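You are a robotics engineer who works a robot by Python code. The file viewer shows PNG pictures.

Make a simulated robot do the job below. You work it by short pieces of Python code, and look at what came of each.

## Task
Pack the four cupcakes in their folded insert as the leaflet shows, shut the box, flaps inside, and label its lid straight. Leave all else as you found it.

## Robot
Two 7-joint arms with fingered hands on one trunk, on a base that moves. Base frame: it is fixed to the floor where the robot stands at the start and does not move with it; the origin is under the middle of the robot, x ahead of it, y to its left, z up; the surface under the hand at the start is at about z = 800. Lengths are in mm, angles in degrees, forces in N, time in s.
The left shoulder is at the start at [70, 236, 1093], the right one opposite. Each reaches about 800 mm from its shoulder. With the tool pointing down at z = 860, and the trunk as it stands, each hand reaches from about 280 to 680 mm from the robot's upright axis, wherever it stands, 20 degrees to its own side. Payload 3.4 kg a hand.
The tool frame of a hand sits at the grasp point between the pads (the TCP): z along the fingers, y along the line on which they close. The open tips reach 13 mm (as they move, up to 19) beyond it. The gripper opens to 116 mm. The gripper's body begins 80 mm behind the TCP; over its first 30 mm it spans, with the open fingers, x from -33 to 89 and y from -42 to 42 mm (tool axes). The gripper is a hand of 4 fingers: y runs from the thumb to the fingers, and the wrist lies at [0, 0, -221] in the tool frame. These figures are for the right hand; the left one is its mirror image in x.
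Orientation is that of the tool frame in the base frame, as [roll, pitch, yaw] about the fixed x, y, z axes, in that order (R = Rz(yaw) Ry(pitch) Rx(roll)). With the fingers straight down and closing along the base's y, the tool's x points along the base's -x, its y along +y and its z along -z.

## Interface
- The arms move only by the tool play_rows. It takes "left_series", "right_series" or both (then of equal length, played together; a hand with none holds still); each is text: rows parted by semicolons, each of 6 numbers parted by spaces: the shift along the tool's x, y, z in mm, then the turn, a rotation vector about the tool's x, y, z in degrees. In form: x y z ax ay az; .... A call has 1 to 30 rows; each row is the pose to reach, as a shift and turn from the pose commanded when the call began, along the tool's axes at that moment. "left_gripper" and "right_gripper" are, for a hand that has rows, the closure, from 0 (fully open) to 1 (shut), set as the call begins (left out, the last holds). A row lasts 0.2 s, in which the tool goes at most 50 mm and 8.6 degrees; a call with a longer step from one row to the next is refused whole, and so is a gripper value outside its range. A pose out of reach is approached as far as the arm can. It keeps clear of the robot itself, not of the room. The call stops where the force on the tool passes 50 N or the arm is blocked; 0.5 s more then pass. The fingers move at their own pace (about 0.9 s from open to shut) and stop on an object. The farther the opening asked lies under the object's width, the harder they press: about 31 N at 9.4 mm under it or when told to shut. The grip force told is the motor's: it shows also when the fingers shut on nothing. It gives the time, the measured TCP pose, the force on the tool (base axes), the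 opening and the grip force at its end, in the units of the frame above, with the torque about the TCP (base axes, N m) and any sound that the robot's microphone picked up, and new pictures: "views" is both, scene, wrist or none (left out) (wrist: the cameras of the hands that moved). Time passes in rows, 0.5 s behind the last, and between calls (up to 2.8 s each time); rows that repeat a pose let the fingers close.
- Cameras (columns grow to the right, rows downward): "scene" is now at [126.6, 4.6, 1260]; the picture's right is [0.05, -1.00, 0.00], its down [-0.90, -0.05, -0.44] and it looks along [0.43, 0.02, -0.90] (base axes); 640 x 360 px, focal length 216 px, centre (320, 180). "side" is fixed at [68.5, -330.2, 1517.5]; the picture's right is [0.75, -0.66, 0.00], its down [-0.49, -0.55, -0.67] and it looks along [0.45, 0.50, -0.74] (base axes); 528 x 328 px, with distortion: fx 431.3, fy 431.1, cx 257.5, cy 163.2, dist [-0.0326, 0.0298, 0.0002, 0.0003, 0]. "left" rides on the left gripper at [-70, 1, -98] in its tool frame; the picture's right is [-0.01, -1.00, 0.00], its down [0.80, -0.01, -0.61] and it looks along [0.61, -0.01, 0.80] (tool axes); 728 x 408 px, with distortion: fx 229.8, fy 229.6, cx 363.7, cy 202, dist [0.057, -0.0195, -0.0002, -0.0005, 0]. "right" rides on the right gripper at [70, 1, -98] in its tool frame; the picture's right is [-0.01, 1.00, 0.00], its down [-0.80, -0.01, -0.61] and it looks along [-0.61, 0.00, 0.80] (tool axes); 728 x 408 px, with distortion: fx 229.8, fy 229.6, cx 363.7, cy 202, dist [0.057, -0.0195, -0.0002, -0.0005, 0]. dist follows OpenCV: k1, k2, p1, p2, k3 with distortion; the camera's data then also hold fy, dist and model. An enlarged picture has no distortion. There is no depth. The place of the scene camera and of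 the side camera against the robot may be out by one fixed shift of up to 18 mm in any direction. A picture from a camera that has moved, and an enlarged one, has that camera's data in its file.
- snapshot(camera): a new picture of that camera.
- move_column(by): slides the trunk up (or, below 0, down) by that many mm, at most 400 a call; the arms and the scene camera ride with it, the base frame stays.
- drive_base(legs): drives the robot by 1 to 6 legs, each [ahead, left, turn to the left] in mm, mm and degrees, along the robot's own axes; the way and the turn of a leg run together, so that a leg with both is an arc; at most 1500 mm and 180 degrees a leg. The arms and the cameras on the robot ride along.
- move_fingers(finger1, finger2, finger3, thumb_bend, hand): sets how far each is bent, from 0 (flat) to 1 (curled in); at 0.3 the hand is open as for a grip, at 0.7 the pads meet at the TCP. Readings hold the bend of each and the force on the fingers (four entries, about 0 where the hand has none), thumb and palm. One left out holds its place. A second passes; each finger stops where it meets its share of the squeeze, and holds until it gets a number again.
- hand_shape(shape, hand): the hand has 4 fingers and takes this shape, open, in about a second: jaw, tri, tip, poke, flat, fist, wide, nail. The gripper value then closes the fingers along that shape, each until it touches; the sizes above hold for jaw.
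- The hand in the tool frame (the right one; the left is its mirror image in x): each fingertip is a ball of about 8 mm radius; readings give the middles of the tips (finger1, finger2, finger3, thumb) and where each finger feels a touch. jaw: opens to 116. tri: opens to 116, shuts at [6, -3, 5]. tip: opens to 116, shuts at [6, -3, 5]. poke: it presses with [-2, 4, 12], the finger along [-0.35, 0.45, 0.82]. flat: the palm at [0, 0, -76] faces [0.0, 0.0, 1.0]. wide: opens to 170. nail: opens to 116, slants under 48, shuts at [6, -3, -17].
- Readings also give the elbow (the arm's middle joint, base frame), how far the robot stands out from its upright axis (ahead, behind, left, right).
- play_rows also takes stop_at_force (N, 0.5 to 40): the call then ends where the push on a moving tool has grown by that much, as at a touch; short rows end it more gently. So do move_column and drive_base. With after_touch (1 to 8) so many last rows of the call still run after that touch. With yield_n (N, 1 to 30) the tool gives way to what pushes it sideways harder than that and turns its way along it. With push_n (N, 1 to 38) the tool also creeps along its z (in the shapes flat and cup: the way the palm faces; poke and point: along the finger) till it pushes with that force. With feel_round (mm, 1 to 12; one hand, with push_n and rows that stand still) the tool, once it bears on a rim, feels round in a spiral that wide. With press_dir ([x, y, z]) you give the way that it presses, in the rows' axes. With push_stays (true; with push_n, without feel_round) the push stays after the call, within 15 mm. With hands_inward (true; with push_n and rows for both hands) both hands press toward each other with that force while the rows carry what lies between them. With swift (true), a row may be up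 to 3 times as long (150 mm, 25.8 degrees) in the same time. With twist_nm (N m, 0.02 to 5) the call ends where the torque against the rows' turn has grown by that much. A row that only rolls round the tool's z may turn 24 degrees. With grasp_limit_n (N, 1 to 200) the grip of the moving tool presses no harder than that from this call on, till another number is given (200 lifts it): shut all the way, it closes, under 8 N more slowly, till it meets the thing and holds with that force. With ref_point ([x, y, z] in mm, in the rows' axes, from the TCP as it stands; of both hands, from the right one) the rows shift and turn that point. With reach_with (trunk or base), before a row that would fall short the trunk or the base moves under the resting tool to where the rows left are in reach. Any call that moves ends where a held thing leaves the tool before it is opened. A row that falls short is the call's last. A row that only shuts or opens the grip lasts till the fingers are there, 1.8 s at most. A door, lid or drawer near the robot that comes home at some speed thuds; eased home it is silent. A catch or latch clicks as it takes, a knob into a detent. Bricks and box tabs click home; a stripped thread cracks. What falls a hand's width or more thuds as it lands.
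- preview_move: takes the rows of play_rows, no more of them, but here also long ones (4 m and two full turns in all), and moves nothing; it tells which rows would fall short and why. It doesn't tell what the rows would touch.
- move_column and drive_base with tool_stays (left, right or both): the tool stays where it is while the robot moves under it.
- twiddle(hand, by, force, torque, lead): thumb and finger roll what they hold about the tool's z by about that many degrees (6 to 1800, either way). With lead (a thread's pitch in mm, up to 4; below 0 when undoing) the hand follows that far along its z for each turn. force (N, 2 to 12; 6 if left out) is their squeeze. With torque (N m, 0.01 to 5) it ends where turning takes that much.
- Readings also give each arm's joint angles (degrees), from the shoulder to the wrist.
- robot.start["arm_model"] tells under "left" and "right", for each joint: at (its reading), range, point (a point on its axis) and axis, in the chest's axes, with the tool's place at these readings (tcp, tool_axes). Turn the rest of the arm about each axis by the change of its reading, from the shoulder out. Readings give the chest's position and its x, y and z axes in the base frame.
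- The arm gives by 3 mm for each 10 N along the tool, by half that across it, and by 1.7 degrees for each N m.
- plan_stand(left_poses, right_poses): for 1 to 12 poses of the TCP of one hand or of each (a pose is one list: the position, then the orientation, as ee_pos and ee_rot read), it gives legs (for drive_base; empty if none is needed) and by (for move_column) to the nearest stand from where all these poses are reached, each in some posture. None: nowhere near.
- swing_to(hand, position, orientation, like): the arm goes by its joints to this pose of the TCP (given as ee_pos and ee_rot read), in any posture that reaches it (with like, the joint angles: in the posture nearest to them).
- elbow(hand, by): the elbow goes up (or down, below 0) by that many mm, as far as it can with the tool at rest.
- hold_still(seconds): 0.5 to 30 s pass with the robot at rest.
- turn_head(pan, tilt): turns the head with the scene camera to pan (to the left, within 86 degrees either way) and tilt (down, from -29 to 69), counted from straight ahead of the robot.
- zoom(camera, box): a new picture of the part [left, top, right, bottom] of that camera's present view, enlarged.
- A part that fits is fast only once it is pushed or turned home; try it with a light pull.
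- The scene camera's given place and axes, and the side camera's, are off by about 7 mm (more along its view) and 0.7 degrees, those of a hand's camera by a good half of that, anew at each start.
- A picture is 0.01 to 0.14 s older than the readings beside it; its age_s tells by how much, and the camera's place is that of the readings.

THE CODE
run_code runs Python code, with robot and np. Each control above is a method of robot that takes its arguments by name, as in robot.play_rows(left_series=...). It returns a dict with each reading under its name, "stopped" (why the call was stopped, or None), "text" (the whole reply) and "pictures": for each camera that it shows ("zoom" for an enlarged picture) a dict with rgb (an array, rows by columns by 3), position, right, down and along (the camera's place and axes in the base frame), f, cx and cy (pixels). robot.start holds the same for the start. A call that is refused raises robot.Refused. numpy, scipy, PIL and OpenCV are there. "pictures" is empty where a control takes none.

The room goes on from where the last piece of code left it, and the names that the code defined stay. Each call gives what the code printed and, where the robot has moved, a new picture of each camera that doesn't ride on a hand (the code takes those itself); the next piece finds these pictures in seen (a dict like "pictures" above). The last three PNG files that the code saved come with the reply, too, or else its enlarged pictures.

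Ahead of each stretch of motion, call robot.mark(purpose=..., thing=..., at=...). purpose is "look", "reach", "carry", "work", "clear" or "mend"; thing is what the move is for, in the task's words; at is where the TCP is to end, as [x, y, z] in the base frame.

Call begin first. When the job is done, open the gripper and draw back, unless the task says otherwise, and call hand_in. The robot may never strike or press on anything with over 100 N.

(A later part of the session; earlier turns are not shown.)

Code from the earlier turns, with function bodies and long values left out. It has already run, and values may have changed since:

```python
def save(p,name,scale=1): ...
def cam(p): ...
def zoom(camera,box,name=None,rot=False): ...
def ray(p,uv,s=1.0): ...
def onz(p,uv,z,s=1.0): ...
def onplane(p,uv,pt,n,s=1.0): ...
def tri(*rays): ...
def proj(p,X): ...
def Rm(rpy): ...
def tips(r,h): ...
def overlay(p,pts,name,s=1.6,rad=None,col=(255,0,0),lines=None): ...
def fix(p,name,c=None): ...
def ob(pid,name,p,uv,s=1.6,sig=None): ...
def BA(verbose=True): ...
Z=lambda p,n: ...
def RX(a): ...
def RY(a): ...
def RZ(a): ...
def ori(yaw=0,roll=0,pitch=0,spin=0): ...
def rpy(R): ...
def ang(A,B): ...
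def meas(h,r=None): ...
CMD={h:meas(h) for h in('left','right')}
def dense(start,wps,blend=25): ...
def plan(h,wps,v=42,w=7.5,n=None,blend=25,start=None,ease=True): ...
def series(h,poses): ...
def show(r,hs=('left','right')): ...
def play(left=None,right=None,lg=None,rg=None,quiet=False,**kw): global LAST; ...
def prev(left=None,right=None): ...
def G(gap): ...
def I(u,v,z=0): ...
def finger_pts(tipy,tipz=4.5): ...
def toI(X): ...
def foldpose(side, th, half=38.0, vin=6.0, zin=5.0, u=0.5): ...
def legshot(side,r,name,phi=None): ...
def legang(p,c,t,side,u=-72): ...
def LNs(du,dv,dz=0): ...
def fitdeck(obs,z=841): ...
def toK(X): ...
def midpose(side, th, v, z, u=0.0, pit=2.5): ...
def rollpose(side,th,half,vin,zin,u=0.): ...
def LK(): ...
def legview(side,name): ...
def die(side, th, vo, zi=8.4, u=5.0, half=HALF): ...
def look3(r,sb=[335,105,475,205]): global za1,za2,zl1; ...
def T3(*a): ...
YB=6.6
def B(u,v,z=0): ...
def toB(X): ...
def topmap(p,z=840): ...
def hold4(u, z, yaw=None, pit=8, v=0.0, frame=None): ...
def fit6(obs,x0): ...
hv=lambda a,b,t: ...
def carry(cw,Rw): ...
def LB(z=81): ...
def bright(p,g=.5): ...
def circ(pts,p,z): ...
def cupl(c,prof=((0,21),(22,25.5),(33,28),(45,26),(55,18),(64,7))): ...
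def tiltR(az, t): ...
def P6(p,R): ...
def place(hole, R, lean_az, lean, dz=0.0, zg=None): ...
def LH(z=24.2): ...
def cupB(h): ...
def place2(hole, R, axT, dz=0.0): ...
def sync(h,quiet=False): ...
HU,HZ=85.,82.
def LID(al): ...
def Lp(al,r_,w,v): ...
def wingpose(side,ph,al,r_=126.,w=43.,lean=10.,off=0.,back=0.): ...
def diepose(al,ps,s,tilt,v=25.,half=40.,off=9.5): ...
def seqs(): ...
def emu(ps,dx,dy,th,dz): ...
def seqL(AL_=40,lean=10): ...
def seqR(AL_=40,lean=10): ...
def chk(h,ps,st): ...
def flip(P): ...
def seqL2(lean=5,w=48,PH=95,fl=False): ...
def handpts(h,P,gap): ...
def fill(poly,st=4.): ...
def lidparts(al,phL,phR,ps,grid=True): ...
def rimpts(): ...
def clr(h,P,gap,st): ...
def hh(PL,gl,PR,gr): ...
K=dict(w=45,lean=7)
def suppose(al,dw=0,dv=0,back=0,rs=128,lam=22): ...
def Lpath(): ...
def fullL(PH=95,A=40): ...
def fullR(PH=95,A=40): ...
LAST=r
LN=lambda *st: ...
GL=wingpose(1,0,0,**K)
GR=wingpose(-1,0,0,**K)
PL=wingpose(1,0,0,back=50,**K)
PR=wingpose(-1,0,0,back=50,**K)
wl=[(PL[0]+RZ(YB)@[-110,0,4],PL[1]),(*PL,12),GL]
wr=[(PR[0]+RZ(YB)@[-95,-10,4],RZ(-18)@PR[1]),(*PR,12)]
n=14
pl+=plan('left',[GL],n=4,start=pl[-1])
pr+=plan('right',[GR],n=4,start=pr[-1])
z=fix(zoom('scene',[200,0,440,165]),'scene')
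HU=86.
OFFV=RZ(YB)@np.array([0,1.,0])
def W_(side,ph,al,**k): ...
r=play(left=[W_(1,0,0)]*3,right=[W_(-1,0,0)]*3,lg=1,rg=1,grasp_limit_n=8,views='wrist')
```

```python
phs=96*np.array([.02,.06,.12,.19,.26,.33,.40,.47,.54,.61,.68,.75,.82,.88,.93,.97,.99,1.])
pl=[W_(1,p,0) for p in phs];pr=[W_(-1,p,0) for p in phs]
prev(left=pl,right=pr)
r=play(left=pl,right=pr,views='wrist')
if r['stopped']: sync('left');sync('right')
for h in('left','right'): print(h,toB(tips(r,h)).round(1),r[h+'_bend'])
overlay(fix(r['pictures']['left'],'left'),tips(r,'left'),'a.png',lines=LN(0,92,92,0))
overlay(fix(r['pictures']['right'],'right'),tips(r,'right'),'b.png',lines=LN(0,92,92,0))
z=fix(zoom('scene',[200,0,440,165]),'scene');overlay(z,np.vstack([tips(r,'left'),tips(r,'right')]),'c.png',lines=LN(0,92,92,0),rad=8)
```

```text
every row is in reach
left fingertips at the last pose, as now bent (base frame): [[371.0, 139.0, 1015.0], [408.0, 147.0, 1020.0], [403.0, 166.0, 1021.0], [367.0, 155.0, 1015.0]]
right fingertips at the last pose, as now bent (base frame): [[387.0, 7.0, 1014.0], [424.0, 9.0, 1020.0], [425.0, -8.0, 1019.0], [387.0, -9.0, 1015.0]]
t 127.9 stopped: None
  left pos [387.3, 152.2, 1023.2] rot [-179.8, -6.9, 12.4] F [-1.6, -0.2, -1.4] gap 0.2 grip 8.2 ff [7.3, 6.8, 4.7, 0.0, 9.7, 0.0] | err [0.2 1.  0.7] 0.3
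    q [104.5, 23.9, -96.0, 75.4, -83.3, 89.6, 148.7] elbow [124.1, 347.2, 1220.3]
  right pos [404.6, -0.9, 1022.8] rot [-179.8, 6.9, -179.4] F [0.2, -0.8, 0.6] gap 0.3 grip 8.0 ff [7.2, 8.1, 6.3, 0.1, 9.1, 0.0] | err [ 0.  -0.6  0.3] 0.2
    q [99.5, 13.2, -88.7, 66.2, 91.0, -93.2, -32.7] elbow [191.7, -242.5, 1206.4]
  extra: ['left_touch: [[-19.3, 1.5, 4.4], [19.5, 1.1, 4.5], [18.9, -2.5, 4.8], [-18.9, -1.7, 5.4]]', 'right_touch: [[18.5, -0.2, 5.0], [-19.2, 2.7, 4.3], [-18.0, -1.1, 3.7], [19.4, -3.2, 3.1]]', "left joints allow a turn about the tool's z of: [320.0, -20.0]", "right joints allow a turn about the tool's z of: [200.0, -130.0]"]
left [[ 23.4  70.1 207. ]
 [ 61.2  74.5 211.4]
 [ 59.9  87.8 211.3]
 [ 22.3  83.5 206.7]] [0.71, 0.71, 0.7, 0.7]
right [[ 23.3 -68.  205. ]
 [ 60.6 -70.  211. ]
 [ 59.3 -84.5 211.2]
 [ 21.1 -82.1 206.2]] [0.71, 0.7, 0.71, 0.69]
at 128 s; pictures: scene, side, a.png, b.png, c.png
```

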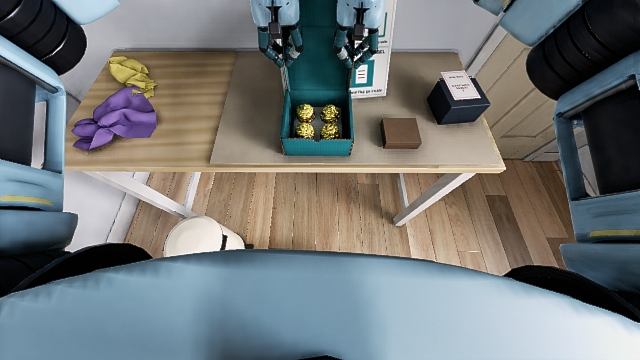

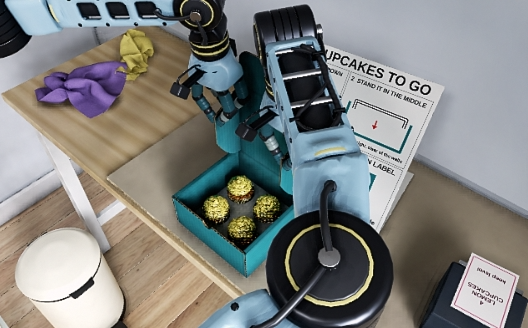

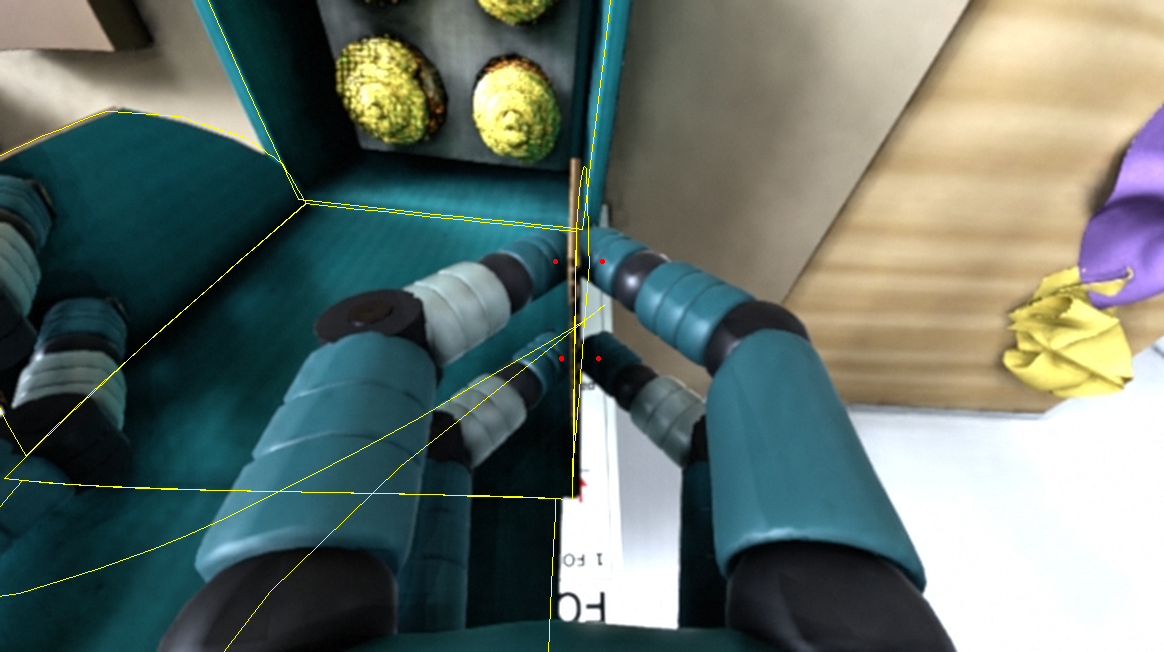

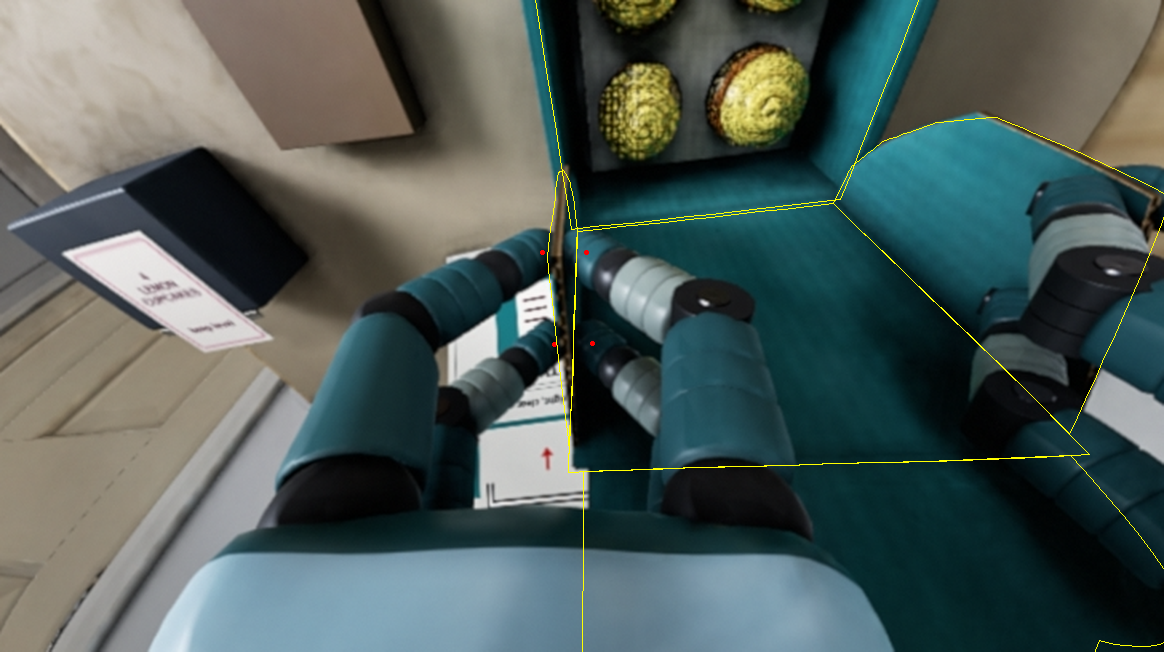

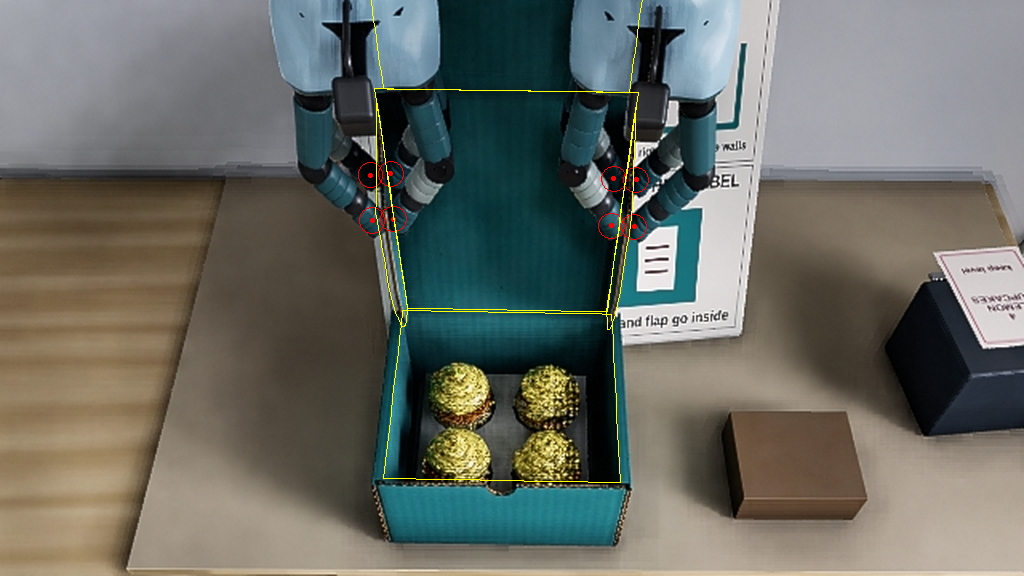

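```python
def LO(): return [[B(u,v,z) for u,v in((87.5,93.5),(-86.5,93.5),(-86.5,-93.5),(87.5,-93.5))] for z in(0,81)]+[[B(-86.5,v,0),B(-86.5,v,81)] for v in(-93.5,93.5)]
z=fix(zoom('side',[165,140,315,285]),'side');overlay(z,None,'a.png',lines=LO()+LB())
z=fix(zoom('scene',[265,80,375,160]),'scene');overlay(z,None,'b.png',lines=LO()+LB())
print(robot.hold_still.__doc__)
```

```text
None
at 128 s; pictures: a.png, b.png
```

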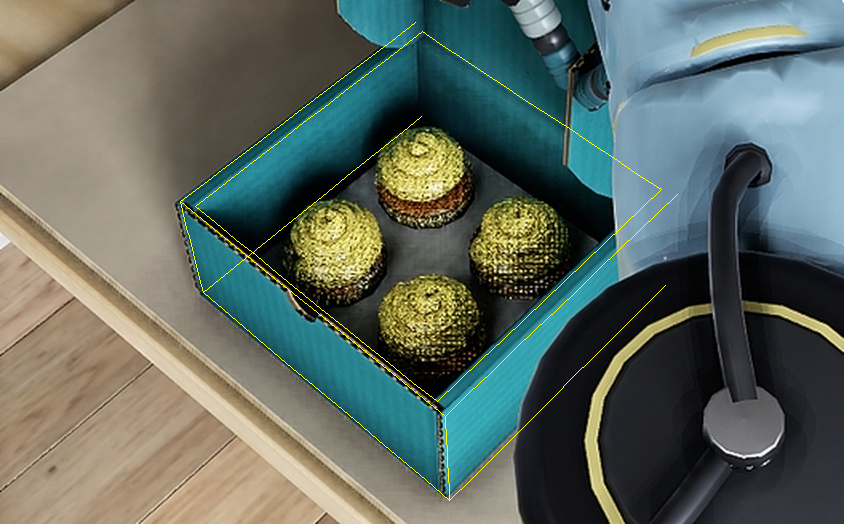

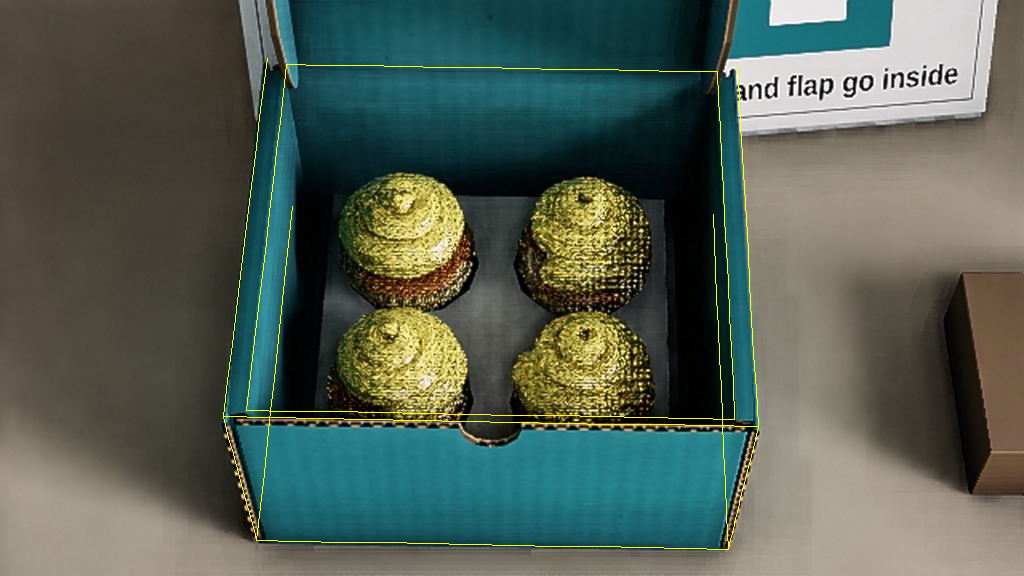

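```python
BO=np.array([355.5,69.8,810.])+RZ(YB)@np.array([-1.5,0,0])
def B(u,v,z=0): return BO+RZ(YB)@np.array([u,v,z])
def toB(X): return (np.atleast_2d(X)-BO)@RZ(YB)
RIM=rimpts()
def rotH(P,da):
    o=B(HU,0,HZ);Q=RZ(YB)@RY(-da)@RZ(-YB);return (o+Q@(P[0]-o),Q@P[1])
fs=np.array([.03,.1,.2,.3,.4,.5,.6,.7,.8,.89,.96,1.])
L0=(CMD['left'][0],CMD['left'][1]);R0=CMD['right']
dz=lambda P,d:(P[0]+np.array(d),P[1])
pl=[dz(rotH(L0,40*f),[0,0,-.7*min(1,4*f)]) for f in fs];pr=[dz(rotH(R0,40*f),[0,0,-.4*min(1,4*f)]) for f in fs]
prev(left=pl,right=pr)
r=play(left=pl,right=pr,views='wrist')
if r['stopped']: sync('left');sync('right')
for h in('left','right'): print(h,toB(tips(r,h)).round(1),r[h+'_bend'])
overlay(fix(r['pictures']['left'],'left'),tips(r,'left'),'a.png',lines=LN(40,95,95,0))
z=fix(zoom('side',[140,60,340,290]),'side');overlay(z,None,'b.png',lines=LN(40,95,95,0)+LO())
z=fix(zoom('scene',[200,0,440,165]),'scene');overlay(z,np.vstack([tips(r,'left'),tips(r,'right')]),'c.png',lines=LN(40,95,95,0)+LO(),rad=8)
```

```text
every row is in reach
left fingertips at the last pose, as now bent (base frame): [[305.0, 133.0, 947.0], [330.0, 141.0, 975.0], [328.0, 155.0, 974.0], [303.0, 147.0, 946.0]]
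right fingertips at the last pose, as now bent (base frame): [[322.0, -2.0, 947.0], [347.0, -1.0, 975.0], [348.0, -15.0, 974.0], [322.0, -16.0, 946.0]]
t 130.7 stopped: None
  left pos [313.0, 143.1, 964.5] rot [174.4, -46.7, 14.9] F [-0.5, 0.3, 2.0] gap 0.2 grip 7.5 ff [8.1, 7.0, 5.3, 0.1, 9.8, 0.0] | err [-0.9  0.4  1.4] 0.4
    q [59.4, 39.6, -69.8, 130.5, -155.8, 97.5, 172.6] elbow [70.1, 409.3, 1049.8]
  right pos [329.8, -8.0, 962.8] rot [174.1, 46.6, 177.7] F [-1.2, -1.5, 0.1] gap 0.4 grip 7.8 ff [7.4, 7.1, 7.4, 0.1, 8.6, 0.0] | err [-1.7  0.7 -0.6] 0.2
    q [98.2, 29.8, -105.2, 123.7, 42.3, -82.4, 16.5] elbow [177.9, -320.0, 1181.1]
  extra: ['left_touch: [[-19.0, 1.2, 4.6], [17.2, 1.1, 4.0], [18.9, -1.2, 4.0], [-19.0, -1.7, 3.3]]', 'right_touch: [[18.7, 0.4, 5.2], [-19.7, 2.2, 3.8], [-18.0, -1.8, 4.3], [19.2, -3.2, 4.5]]', "left joints allow a turn about the tool's z of: [360.0, -10.0]", "right joints allow a turn about the tool's z of: [230.0, -230.0]"]
left [[-41.9  69.6 138.4]
 [-16.   73.3 166.4]
 [-16.6  87.2 165.1]
 [-43.1  82.9 137.4]] [0.71, 0.71, 0.7, 0.7]
right [[-41.3 -66.4 135.7]
 [-16.5 -68.5 164.3]
 [-17.7 -83.  163.5]
 [-43.7 -80.5 135.2]] [0.71, 0.7, 0.71, 0.69]
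at 131 s; pictures: scene, side, a.png, b.png, c.png
```

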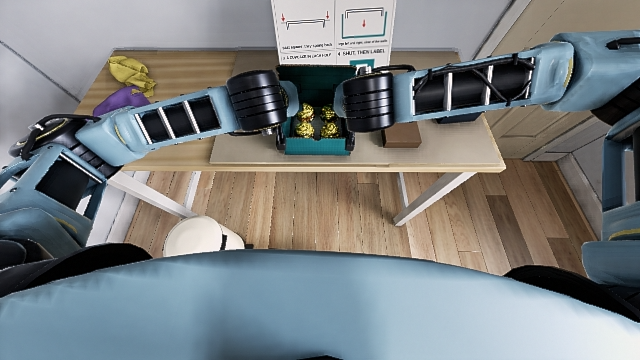

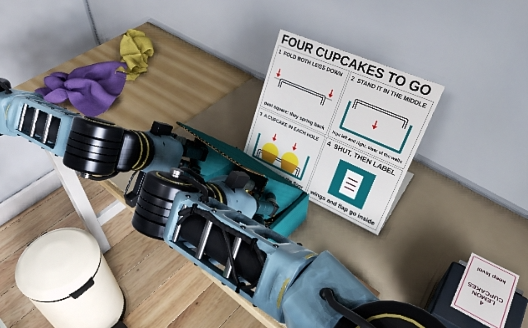

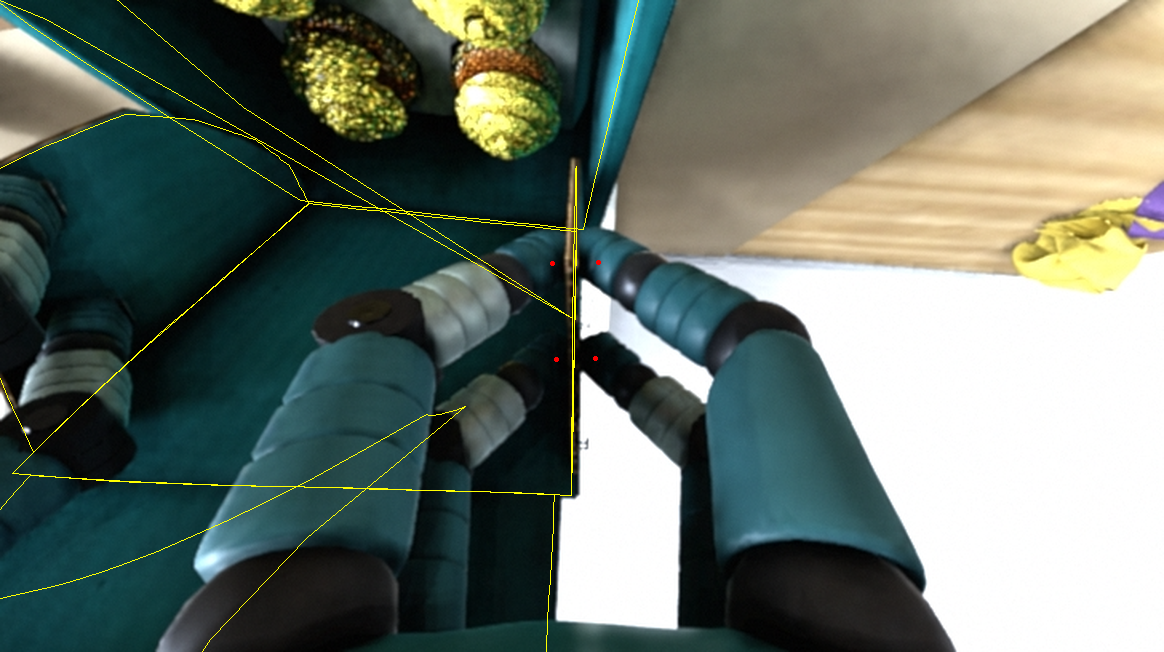

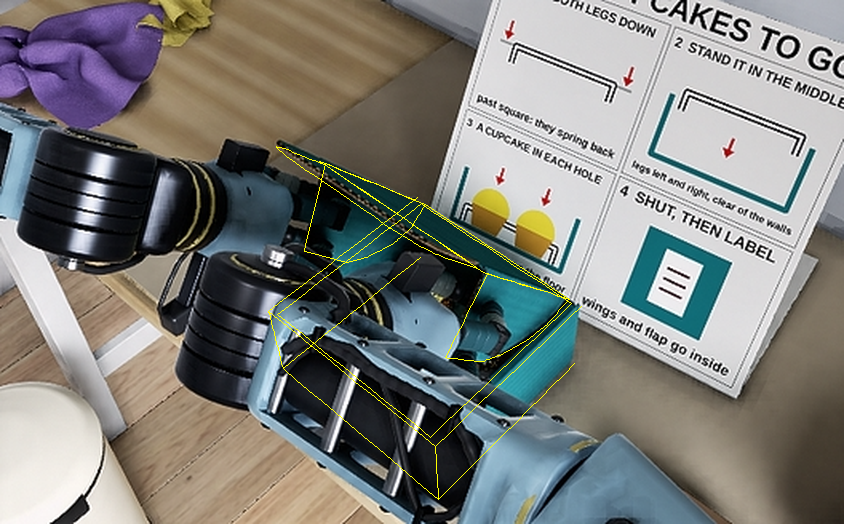

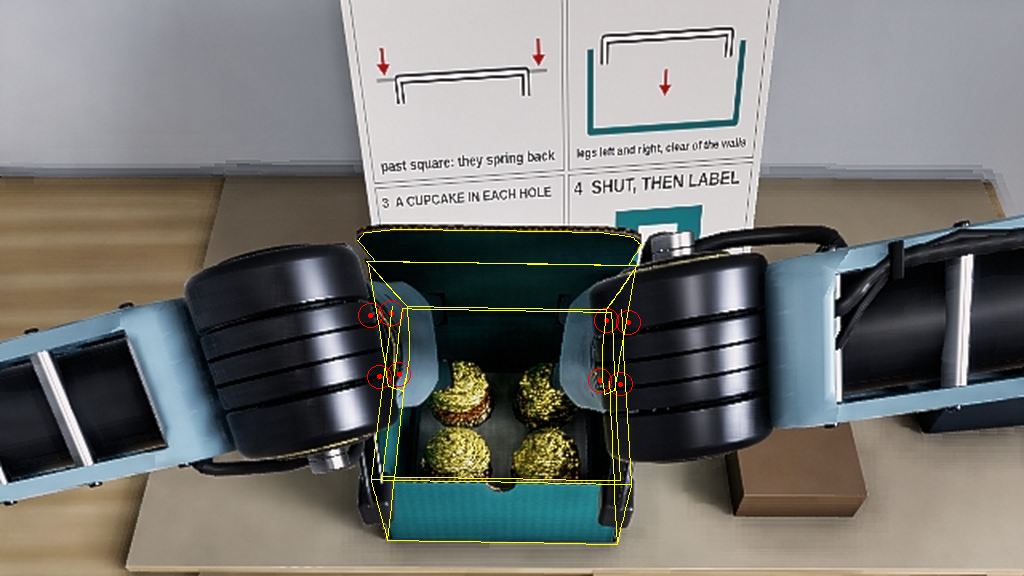

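```python
def SP(dw=0,dv=0,back=0): return suppose(40,dw=dw,dv=1.2+dv,back=back,rs=130,lam=20)
P1=wingpose(-1,88,40,w=50,lean=8,off=1)
pr=[CMD['right']]+plan('right',[P1,SP(dw=5)],v=16,w=4,blend=5)
for P in pr: print(clr('right',P,26,(40,95,87,0)),hh(CMD['left'],0,P,26))
print(clr('right',SP(dw=5),0,(40,95,87,0)),clr('right',SP(),0,(40,95,87,75)))
prev(right=pr)
robot.mark(purpose='reach',thing="edge of the lid's right wing",at=list(map(float,SP()[0])))
r=play(right=pr,rg=G(26),views='wrist')
if r['stopped']: sync('right')
print(toB(tips(r,'right')).round(1),r['left_contact_force'])
overlay(fix(r['pictures']['right'],'right'),tips(r,'right'),'a.png',lines=[lidparts(40,95,87,0,False)['wr']]+LB())
z=fix(zoom('side',[200,130,340,270]),'side');overlay(z,tips(r,'right'),'b.png',lines=LN(40,95,87,0)+LO())
```

```text
{'lid': 12.7, 'wl': 93.2, 'wr': 0.1, 'flap': 6.1, 'rim': 45.3} 40.5
{'lid': 15.5, 'wl': 96.1, 'wr': 3.2, 'flap': 8.6, 'rim': 44.8} 43.6
{'lid': 20.1, 'wl': 101.7, 'wr': 8.5, 'flap': 13.4, 'rim': 44.4} 49.9
{'lid': 32.5, 'wl': 104.7, 'wr': 11.5, 'flap': 30.6, 'rim': 37.0} 52.6
{'lid': 48.1, 'wl': 105.4, 'wr': 11.4, 'flap': 53.6, 'rim': 26.1} 52.3
{'lid': 63.8, 'wl': 107.1, 'wr': 11.5, 'flap': 71.3, 'rim': 15.2} 56.2
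{'lid': 70.9, 'wl': 108.7, 'wr': 13.9, 'flap': 78.4, 'rim': 8.7} 59.3
{'lid': 70.8, 'wl': 115.2, 'wr': 3.6, 'flap': 78.3, 'rim': 7.2} {'lid': 65.8, 'wl': 114.4, 'wr': 0.1, 'flap': 9.8, 'rim': 10.4}
every row is in reach
right fingertips at the last pose, as now bent (base frame): [[286.0, -18.0, 907.0], [304.0, -14.0, 940.0], [306.0, -28.0, 940.0], [287.0, -32.0, 907.0]]
t 134.2 stopped: None
  right pos [291.5, -22.7, 927.4] rot [-179.5, 60.0, -173.1] F [-0.1, 0.6, -0.2] gap 25.5 grip 0.0 ff [0.0, 0.0, 0.1, 0.0, 0.0, 0.0] | err [-0.1  0.5  1.8] 0.3
    q [92.4, 27.7, -117.8, 133.1, 16.2, -93.0, 25.7] elbow [182.1, -316.1, 1148.9]
  extra: ['left_touch: [[-19.0, 0.5, 4.3], [19.0, 1.2, 3.9], [18.6, -1.4, 3.6], [-18.1, -1.7, 3.4]]', "right joints allow a turn about the tool's z of: [240.0, -170.0]"]
[[ -77.2  -63.8   98. ]
 [ -58.9  -63.5  130.6]
 [ -58.6 -105.8  132.2]
 [ -78.4 -105.4   97.9]] [-0.9, -0.5, 2.4]
at 134 s; pictures: scene, side, a.png, b.png
```

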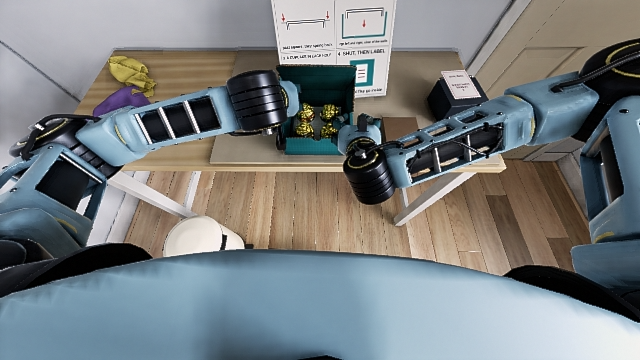

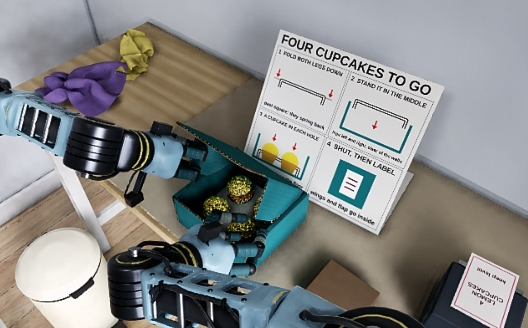

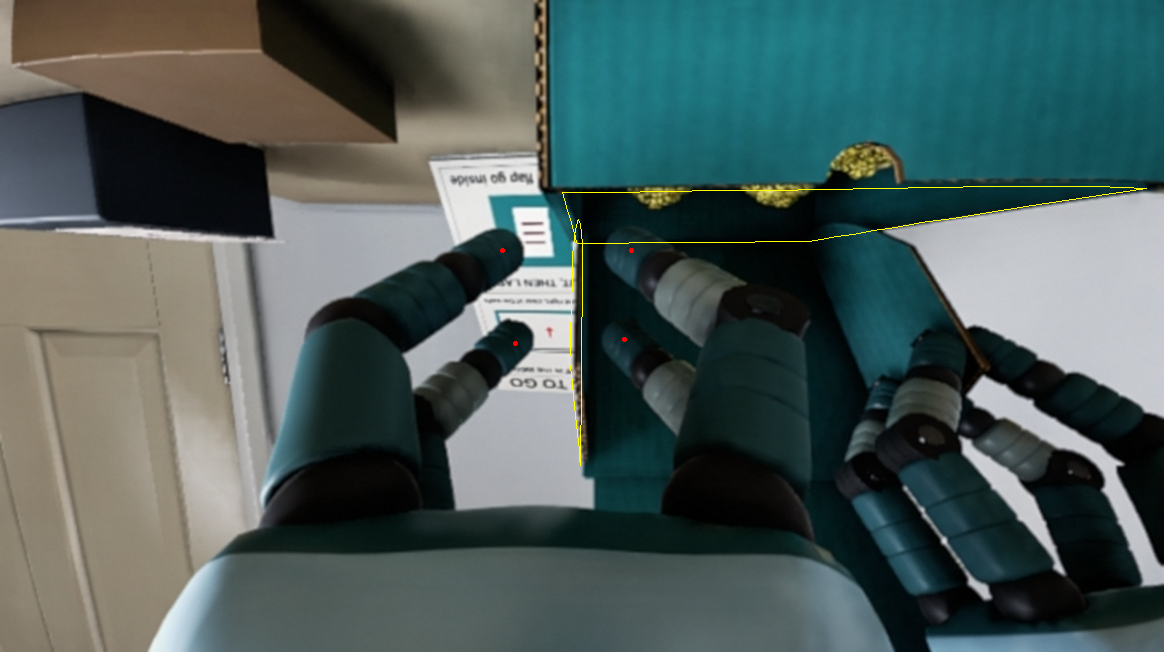

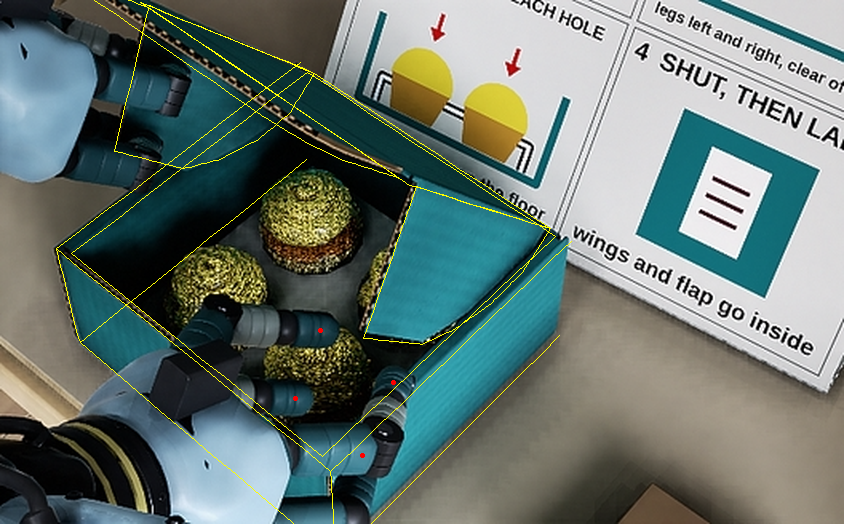

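```python
SUPP=SP(dw=1.2,dv=-2.3,back=-3.5)
pr=[SP(dw=5,dv=-2.3,back=-1),SP(dw=5,dv=-2.3,back=-2),SP(dw=3,dv=-2.3,back=-3),SUPP]
r=play(right=pr,rg=1,views='wrist')
if r['stopped']: sync('right')
print(toB(tips(r,'right')).round(1),r['left_contact_force'])
overlay(bright(fix(r['pictures']['right'],'right'),.7) if False else fix(r['pictures']['right'],'right'),tips(r,'right'),'a.png')
z=fix(zoom('side',[220,170,310,260]),'side');overlay(z,tips(r,'right'),'b.png',lines=LN(40,95,89,0))
```

```text
t 135.6 stopped: None
  right pos [298.7, -19.7, 926.3] rot [-179.5, 60.0, -173.0] F [-0.5, -0.4, 0.3] gap 0.0 grip 7.1 ff [0.0, 0.1, 0.0, 0.1, 0.1, 0.0] | err [ 1.4  0.5 -0. ] 0.3
    q [93.0, 26.9, -118.0, 131.5, 17.0, -91.7, 25.8] elbow [182.6, -310.5, 1158.7]
  extra: ['left_touch: [[-18.7, 1.1, 3.7], [19.1, 1.2, 3.8], [19.4, -2.2, 3.5], [-18.8, -2.2, 4.0]]', "right joints allow a turn about the tool's z of: [240.0, -170.0]"]
[[-69.7 -75.9  96.9]
 [-51.4 -74.9 130.7]
 [-51.1 -89.1 130.4]
 [-70.2 -89.4  97.1]] [-0.3, 0.5, 2.2]
at 136 s; pictures: scene, side, a.png, b.png
```

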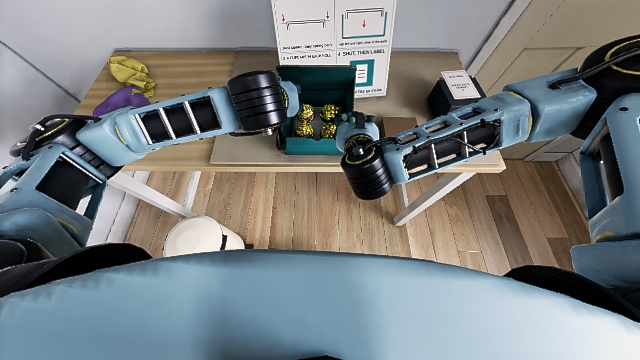

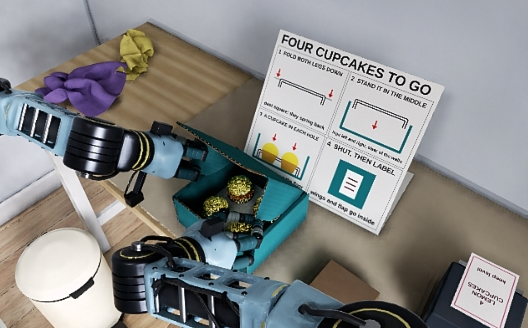

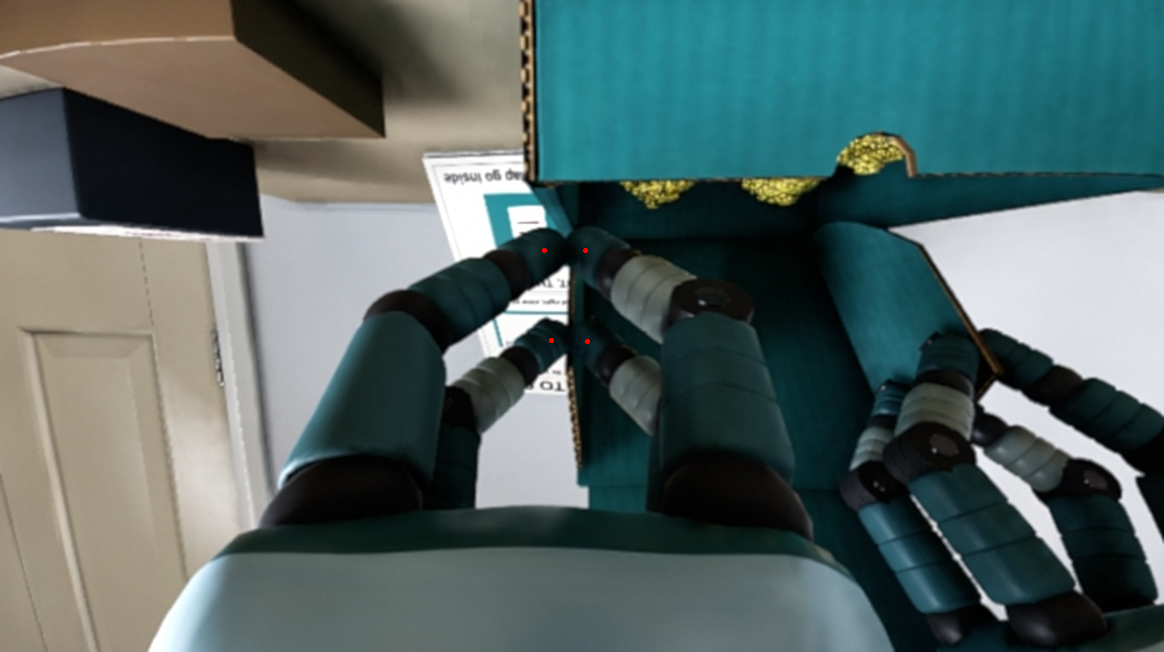

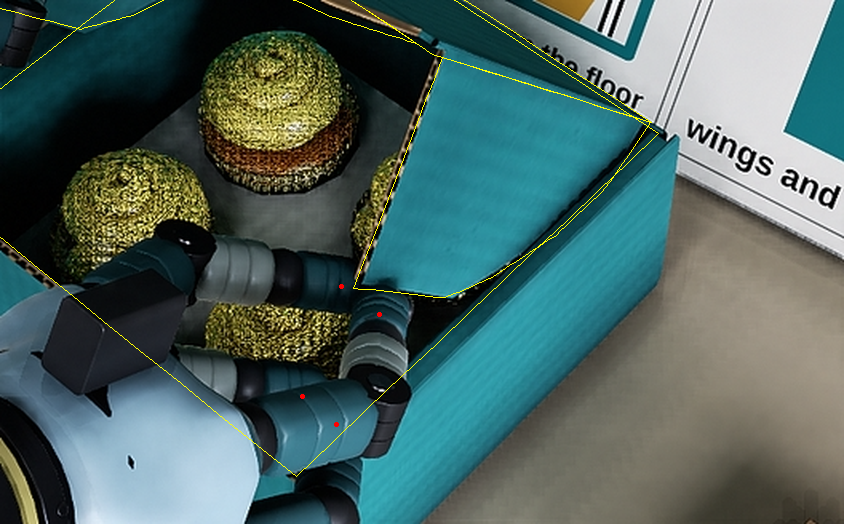

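```python
a0=wingpose(1,91,40,w=46,lean=7,back=4)
a=wingpose(1,89,40,back=42,w=47,lean=7)
b=(Lp(40,205,45,150),RZ(YB)@RY(-28)@ori(160))
pl=[CMD['left']]+plan('left',[(*a0,3),(*a,18),b],v=30,w=6.5)
for P in pl: print(toB(P[0]).round(0),clr('left',P,28,(40,88,88,0)),hh(P,28,CMD['right'],0))
prev(left=pl)
robot.mark(purpose='reach',thing='front flap of the lid',at=list(map(float,diepose(40,0,55,5,v=32)[0])))
r=play(left=pl,lg=G(28),views='wrist')
if r['stopped']: sync('left')
overlay(fix(r['pictures']['left'],'left'),None,'a.png',lines=[lidparts(40,88,87,0,False)['wl']]+LB())
z=fix(zoom('side',[140,60,340,290]),'side');overlay(z,None,'b.png',lines=LN(40,88,88,0)+LO())
z=fix(zoom('scene',[230,40,410,165]),'scene');overlay(z,None,'c.png',lines=LN(40,88,88,0)+LO())
```

```text
[[-31.  77. 153.]] {'lid': 12.8, 'wl': 4.3, 'wr': 101.3, 'flap': 6.5, 'rim': 45.1} 54.2
[[-34.  79. 154.]] {'lid': 15.4, 'wl': 6.5, 'wr': 103.6, 'flap': 9.1, 'rim': 46.6} 55.3
[[-46.  81. 163.]] {'lid': 19.7, 'wl': 9.8, 'wr': 108.6, 'flap': 21.1, 'rim': 56.7} 59.1
[[-64.  88. 181.]] {'lid': 23.8, 'wl': 16.9, 'wr': 124.1, 'flap': 23.8, 'rim': 74.5} 74.6
[[-70. 103. 189.]] {'lid': 26.2, 'wl': 19.1, 'wr': 140.8, 'flap': 24.6, 'rim': 82.3} 93.6
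[[-73. 119. 196.]] {'lid': 31.0, 'wl': 27.0, 'wr': 156.6, 'flap': 23.5, 'rim': 89.7} 111.5
[[-77. 134. 203.]] {'lid': 40.7, 'wl': 39.2, 'wr': 172.5, 'flap': 26.4, 'rim': 100.0} 130.0
[[-79. 145. 208.]] {'lid': 49.4, 'wl': 49.0, 'wr': 183.8, 'flap': 31.5, 'rim': 108.8} 142.7
[[-80. 150. 210.]] {'lid': 53.4, 'wl': 53.4, 'wr': 188.6, 'flap': 34.4, 'rim': 112.9} 147.2
every row is in reach
left fingertips at the last pose, as now bent (base frame): [[241.0, 208.0, 1007.0], [274.0, 198.0, 1024.0], [277.0, 213.0, 1026.0], [244.0, 221.0, 1010.0]]
t 138.7 stopped: None
  left pos [255.9, 208.8, 1020.2] rot [-169.8, -26.3, -15.6] F [0.0, 1.0, -0.2] gap 27.9 grip 0.1 ff [0.0, 0.1, 0.0, 0.0, 0.1, 0.1] | err [-1.2 -0.6  0.1] 0.2
    q [67.4, 53.0, -54.0, 134.5, -116.1, 104.2, 140.5] elbow [38.8, 453.4, 1101.1]
  extra: ["left joints allow a turn about the tool's z of: [320.0, -40.0]"]
at 139 s; pictures: scene, side, a.png, b.png, c.png
```

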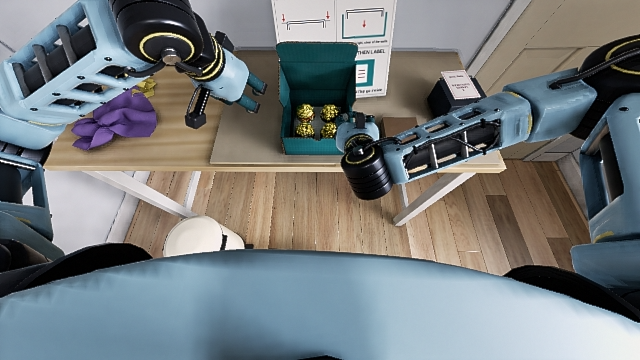

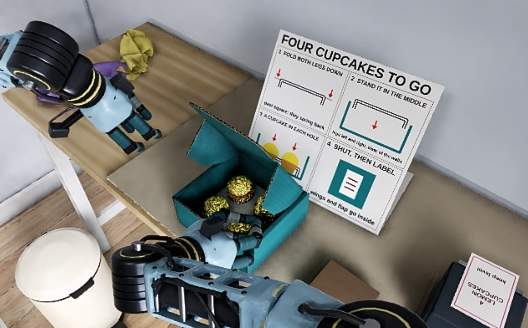

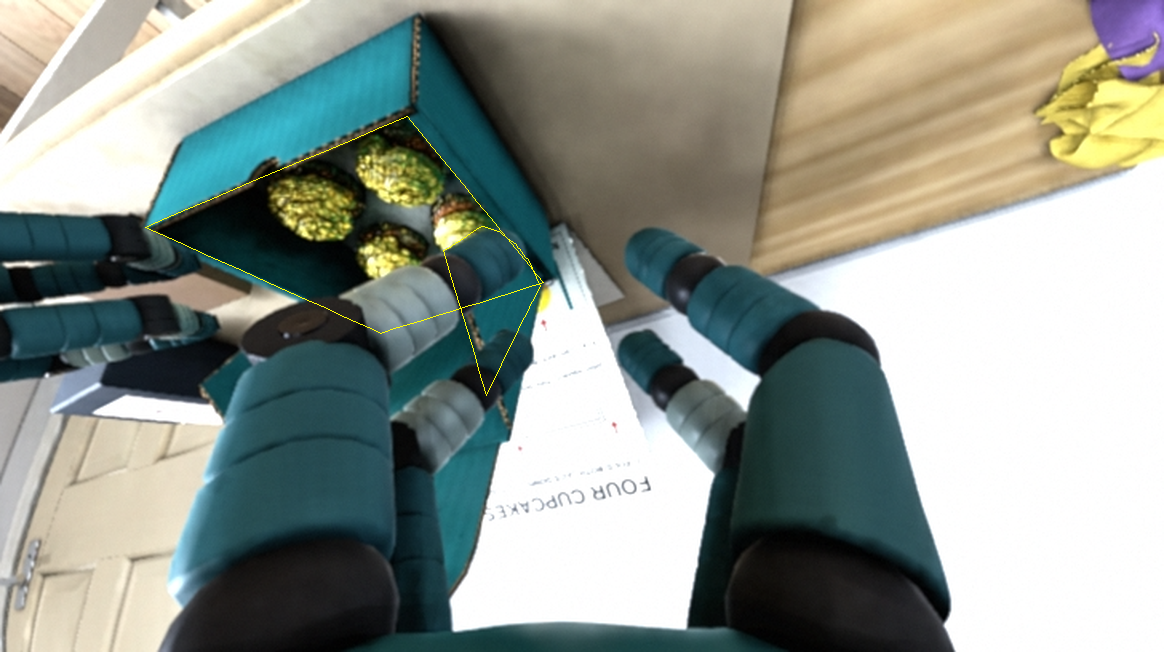

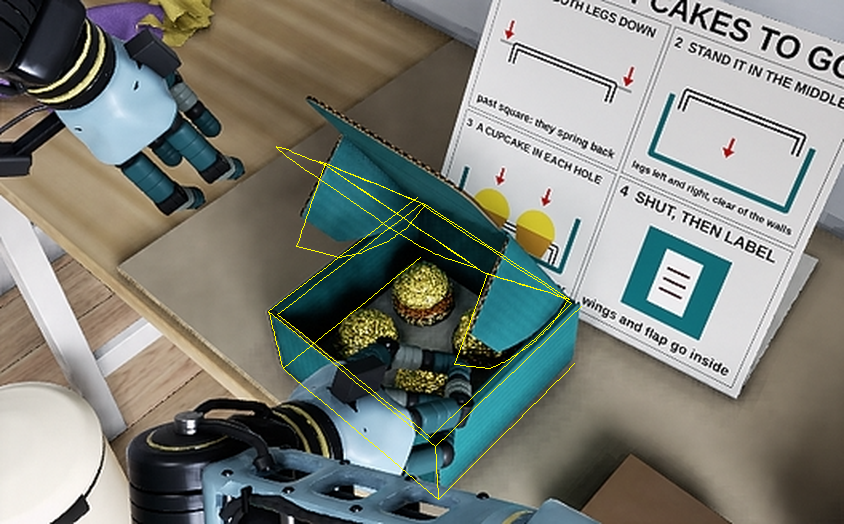

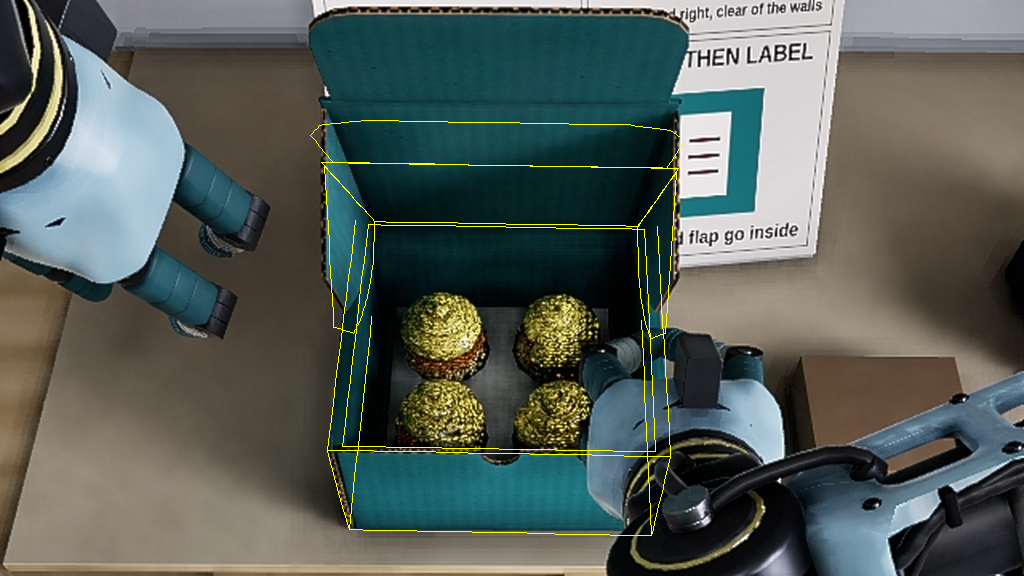

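```python
zs=fix(zoom('side',[140,60,340,290]),'side');zc=fix(zoom('scene',[230,40,410,165]),'scene')
from scipy.optimize import least_squares
def res(x):
    d=lidparts(x[0],x[1],x[2],x[3],False)
    pr_=lambda z,X:(proj(z,X)[0]+.5)*1.6-.5
    return np.concatenate([pr_(zs,d['wr'][5])-(473,346),pr_(zs,d['wr'][6])-(508,240),pr_(zs,d['wl'][5])-(302,216),pr_(zs,d['wl'][6])-(341,139),pr_(zc,d['lid'][2])-(323,100),pr_(zc,d['lid'][1])-(681,103),[pr_(zc,d['flap'][4])[1]-10]])
s=least_squares(res,[28,84,84,0]);print(s.x,s.fun.round(0));ST=s.x
z=fix(zoom('side',[240,150,320,230]),'side');overlay(z,None,'a.png')
z=fix(zoom('scene',[270,65,370,121]),'scene');overlay(z,None,'b.png')
overlay(zs,None,'c.png',lines=LN(*ST))
```

```text
[30.9 84.9 80.8 -0.3] [ 2. -3. -0.  2. -1.  2.  2. -4. -2. -0.  1.  3. -0.]
at 139 s; pictures: a.png, b.png, c.png
```

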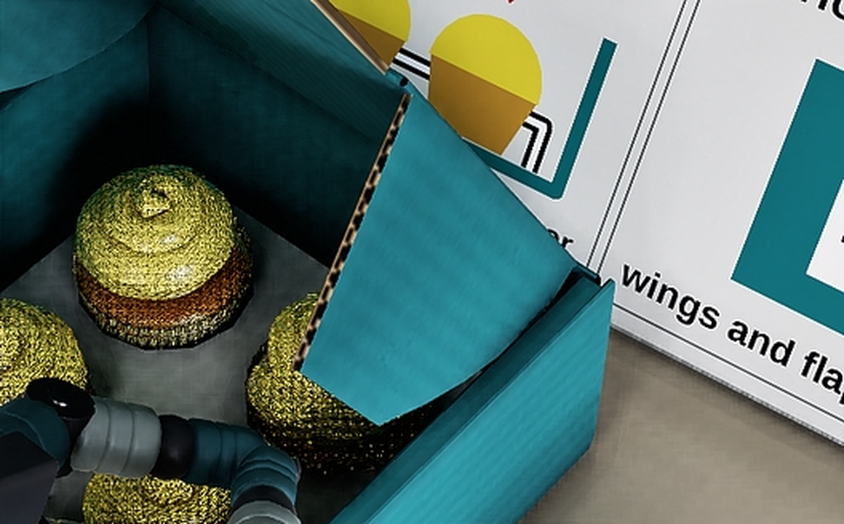

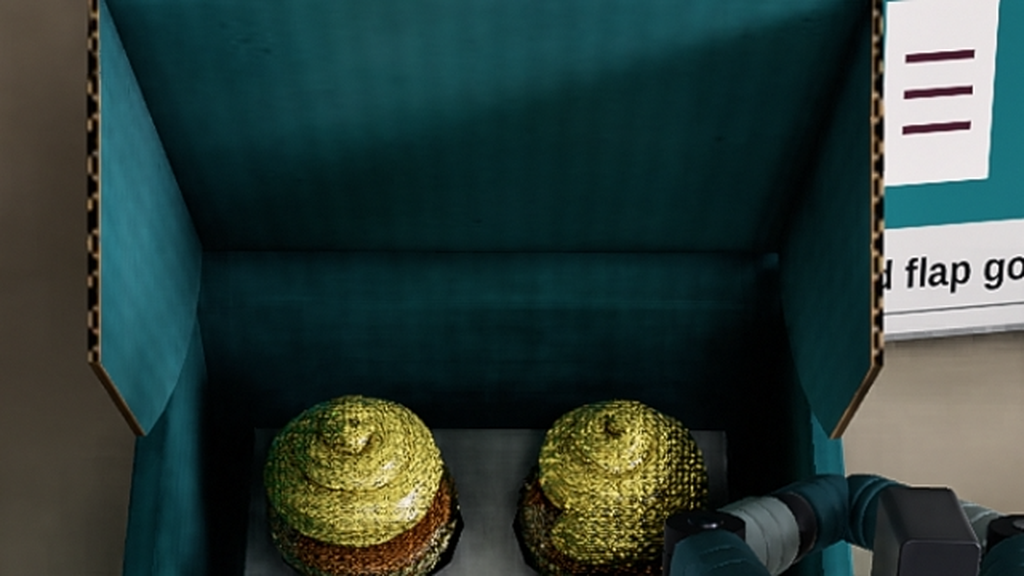

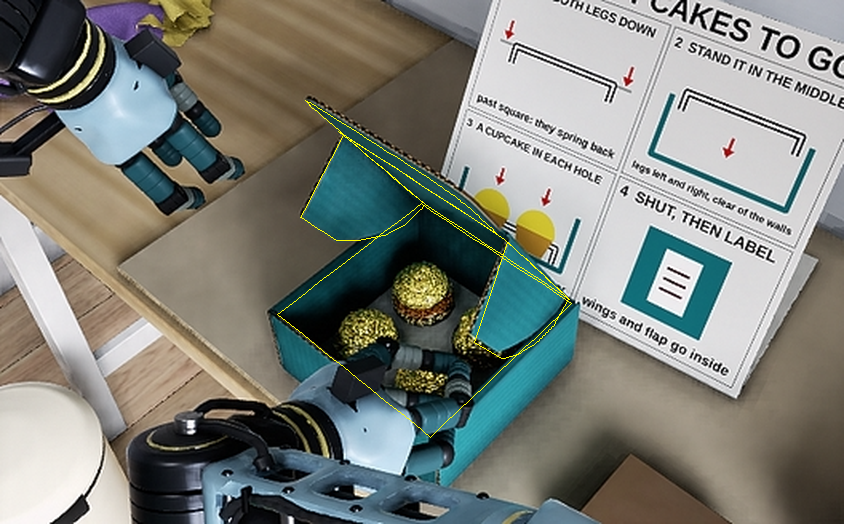

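```python
VV=28
c=(B(-22,128,312),RZ(YB)@RY(-10)@ori(118))
d=diepose(31,0,58,5,v=VV+22,off=28)
e=diepose(31,0,55,5,v=VV,off=14)
pl=plan('left',[(*c,40),(*d,15),e],v=38,w=7.5)
for P in pl: print(toB(P[0]).round(0),clr('left',P,64,(31,84,84,0)))
prev(left=pl)
```

```text
[[-77. 149. 216.]] {'lid': 67.5, 'wl': 48.5, 'wr': 187.8, 'flap': 62.0, 'rim': 111.8}
[[-70. 146. 229.]] {'lid': 62.7, 'wl': 52.3, 'wr': 186.0, 'flap': 54.0, 'rim': 123.6}
[[-61. 143. 244.]] {'lid': 59.4, 'wl': 57.6, 'wr': 183.9, 'flap': 44.0, 'rim': 139.1}
[[-52. 139. 260.]] {'lid': 59.4, 'wl': 63.2, 'wr': 182.6, 'flap': 34.5, 'rim': 155.2}
[[-43. 136. 275.]] {'lid': 62.8, 'wl': 69.1, 'wr': 182.7, 'flap': 26.5, 'rim': 171.8}
[[-34. 132. 290.]] {'lid': 68.5, 'wl': 75.3, 'wr': 183.8, 'flap': 20.6, 'rim': 188.0}
[[-24. 125. 301.]] {'lid': 72.3, 'wl': 79.3, 'wr': 181.5, 'flap': 15.1, 'rim': 199.7}
[[-12. 113. 306.]] {'lid': 72.8, 'wl': 79.8, 'wr': 174.3, 'flap': 9.1, 'rim': 205.8}
[[  1.  96. 306.]] {'lid': 68.7, 'wl': 76.9, 'wr': 161.2, 'flap': 3.8, 'rim': 205.9}
[[ 14.  77. 303.]] {'lid': 62.2, 'wl': 70.8, 'wr': 145.0, 'flap': 7.6, 'rim': 203.2}
[[ 27.  58. 299.]] {'lid': 56.7, 'wl': 63.7, 'wr': 129.2, 'flap': 13.4, 'rim': 201.0}
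[[ 27.  37. 292.]] {'lid': 50.0, 'wl': 61.4, 'wr': 109.7, 'flap': 10.1, 'rim': 196.2}
[[ 23.  28. 288.]] {'lid': 47.3, 'wl': 62.7, 'wr': 100.9, 'flap': 4.6, 'rim': 193.8}
every row is in reach
left fingertips at the last pose, as now bent (base frame): [[350.0, 117.0, 1091.0], [354.0, 79.0, 1091.0], [399.0, 84.0, 1095.0], [394.0, 122.0, 1095.0]]
at 139 s; pictures: scene, side
```

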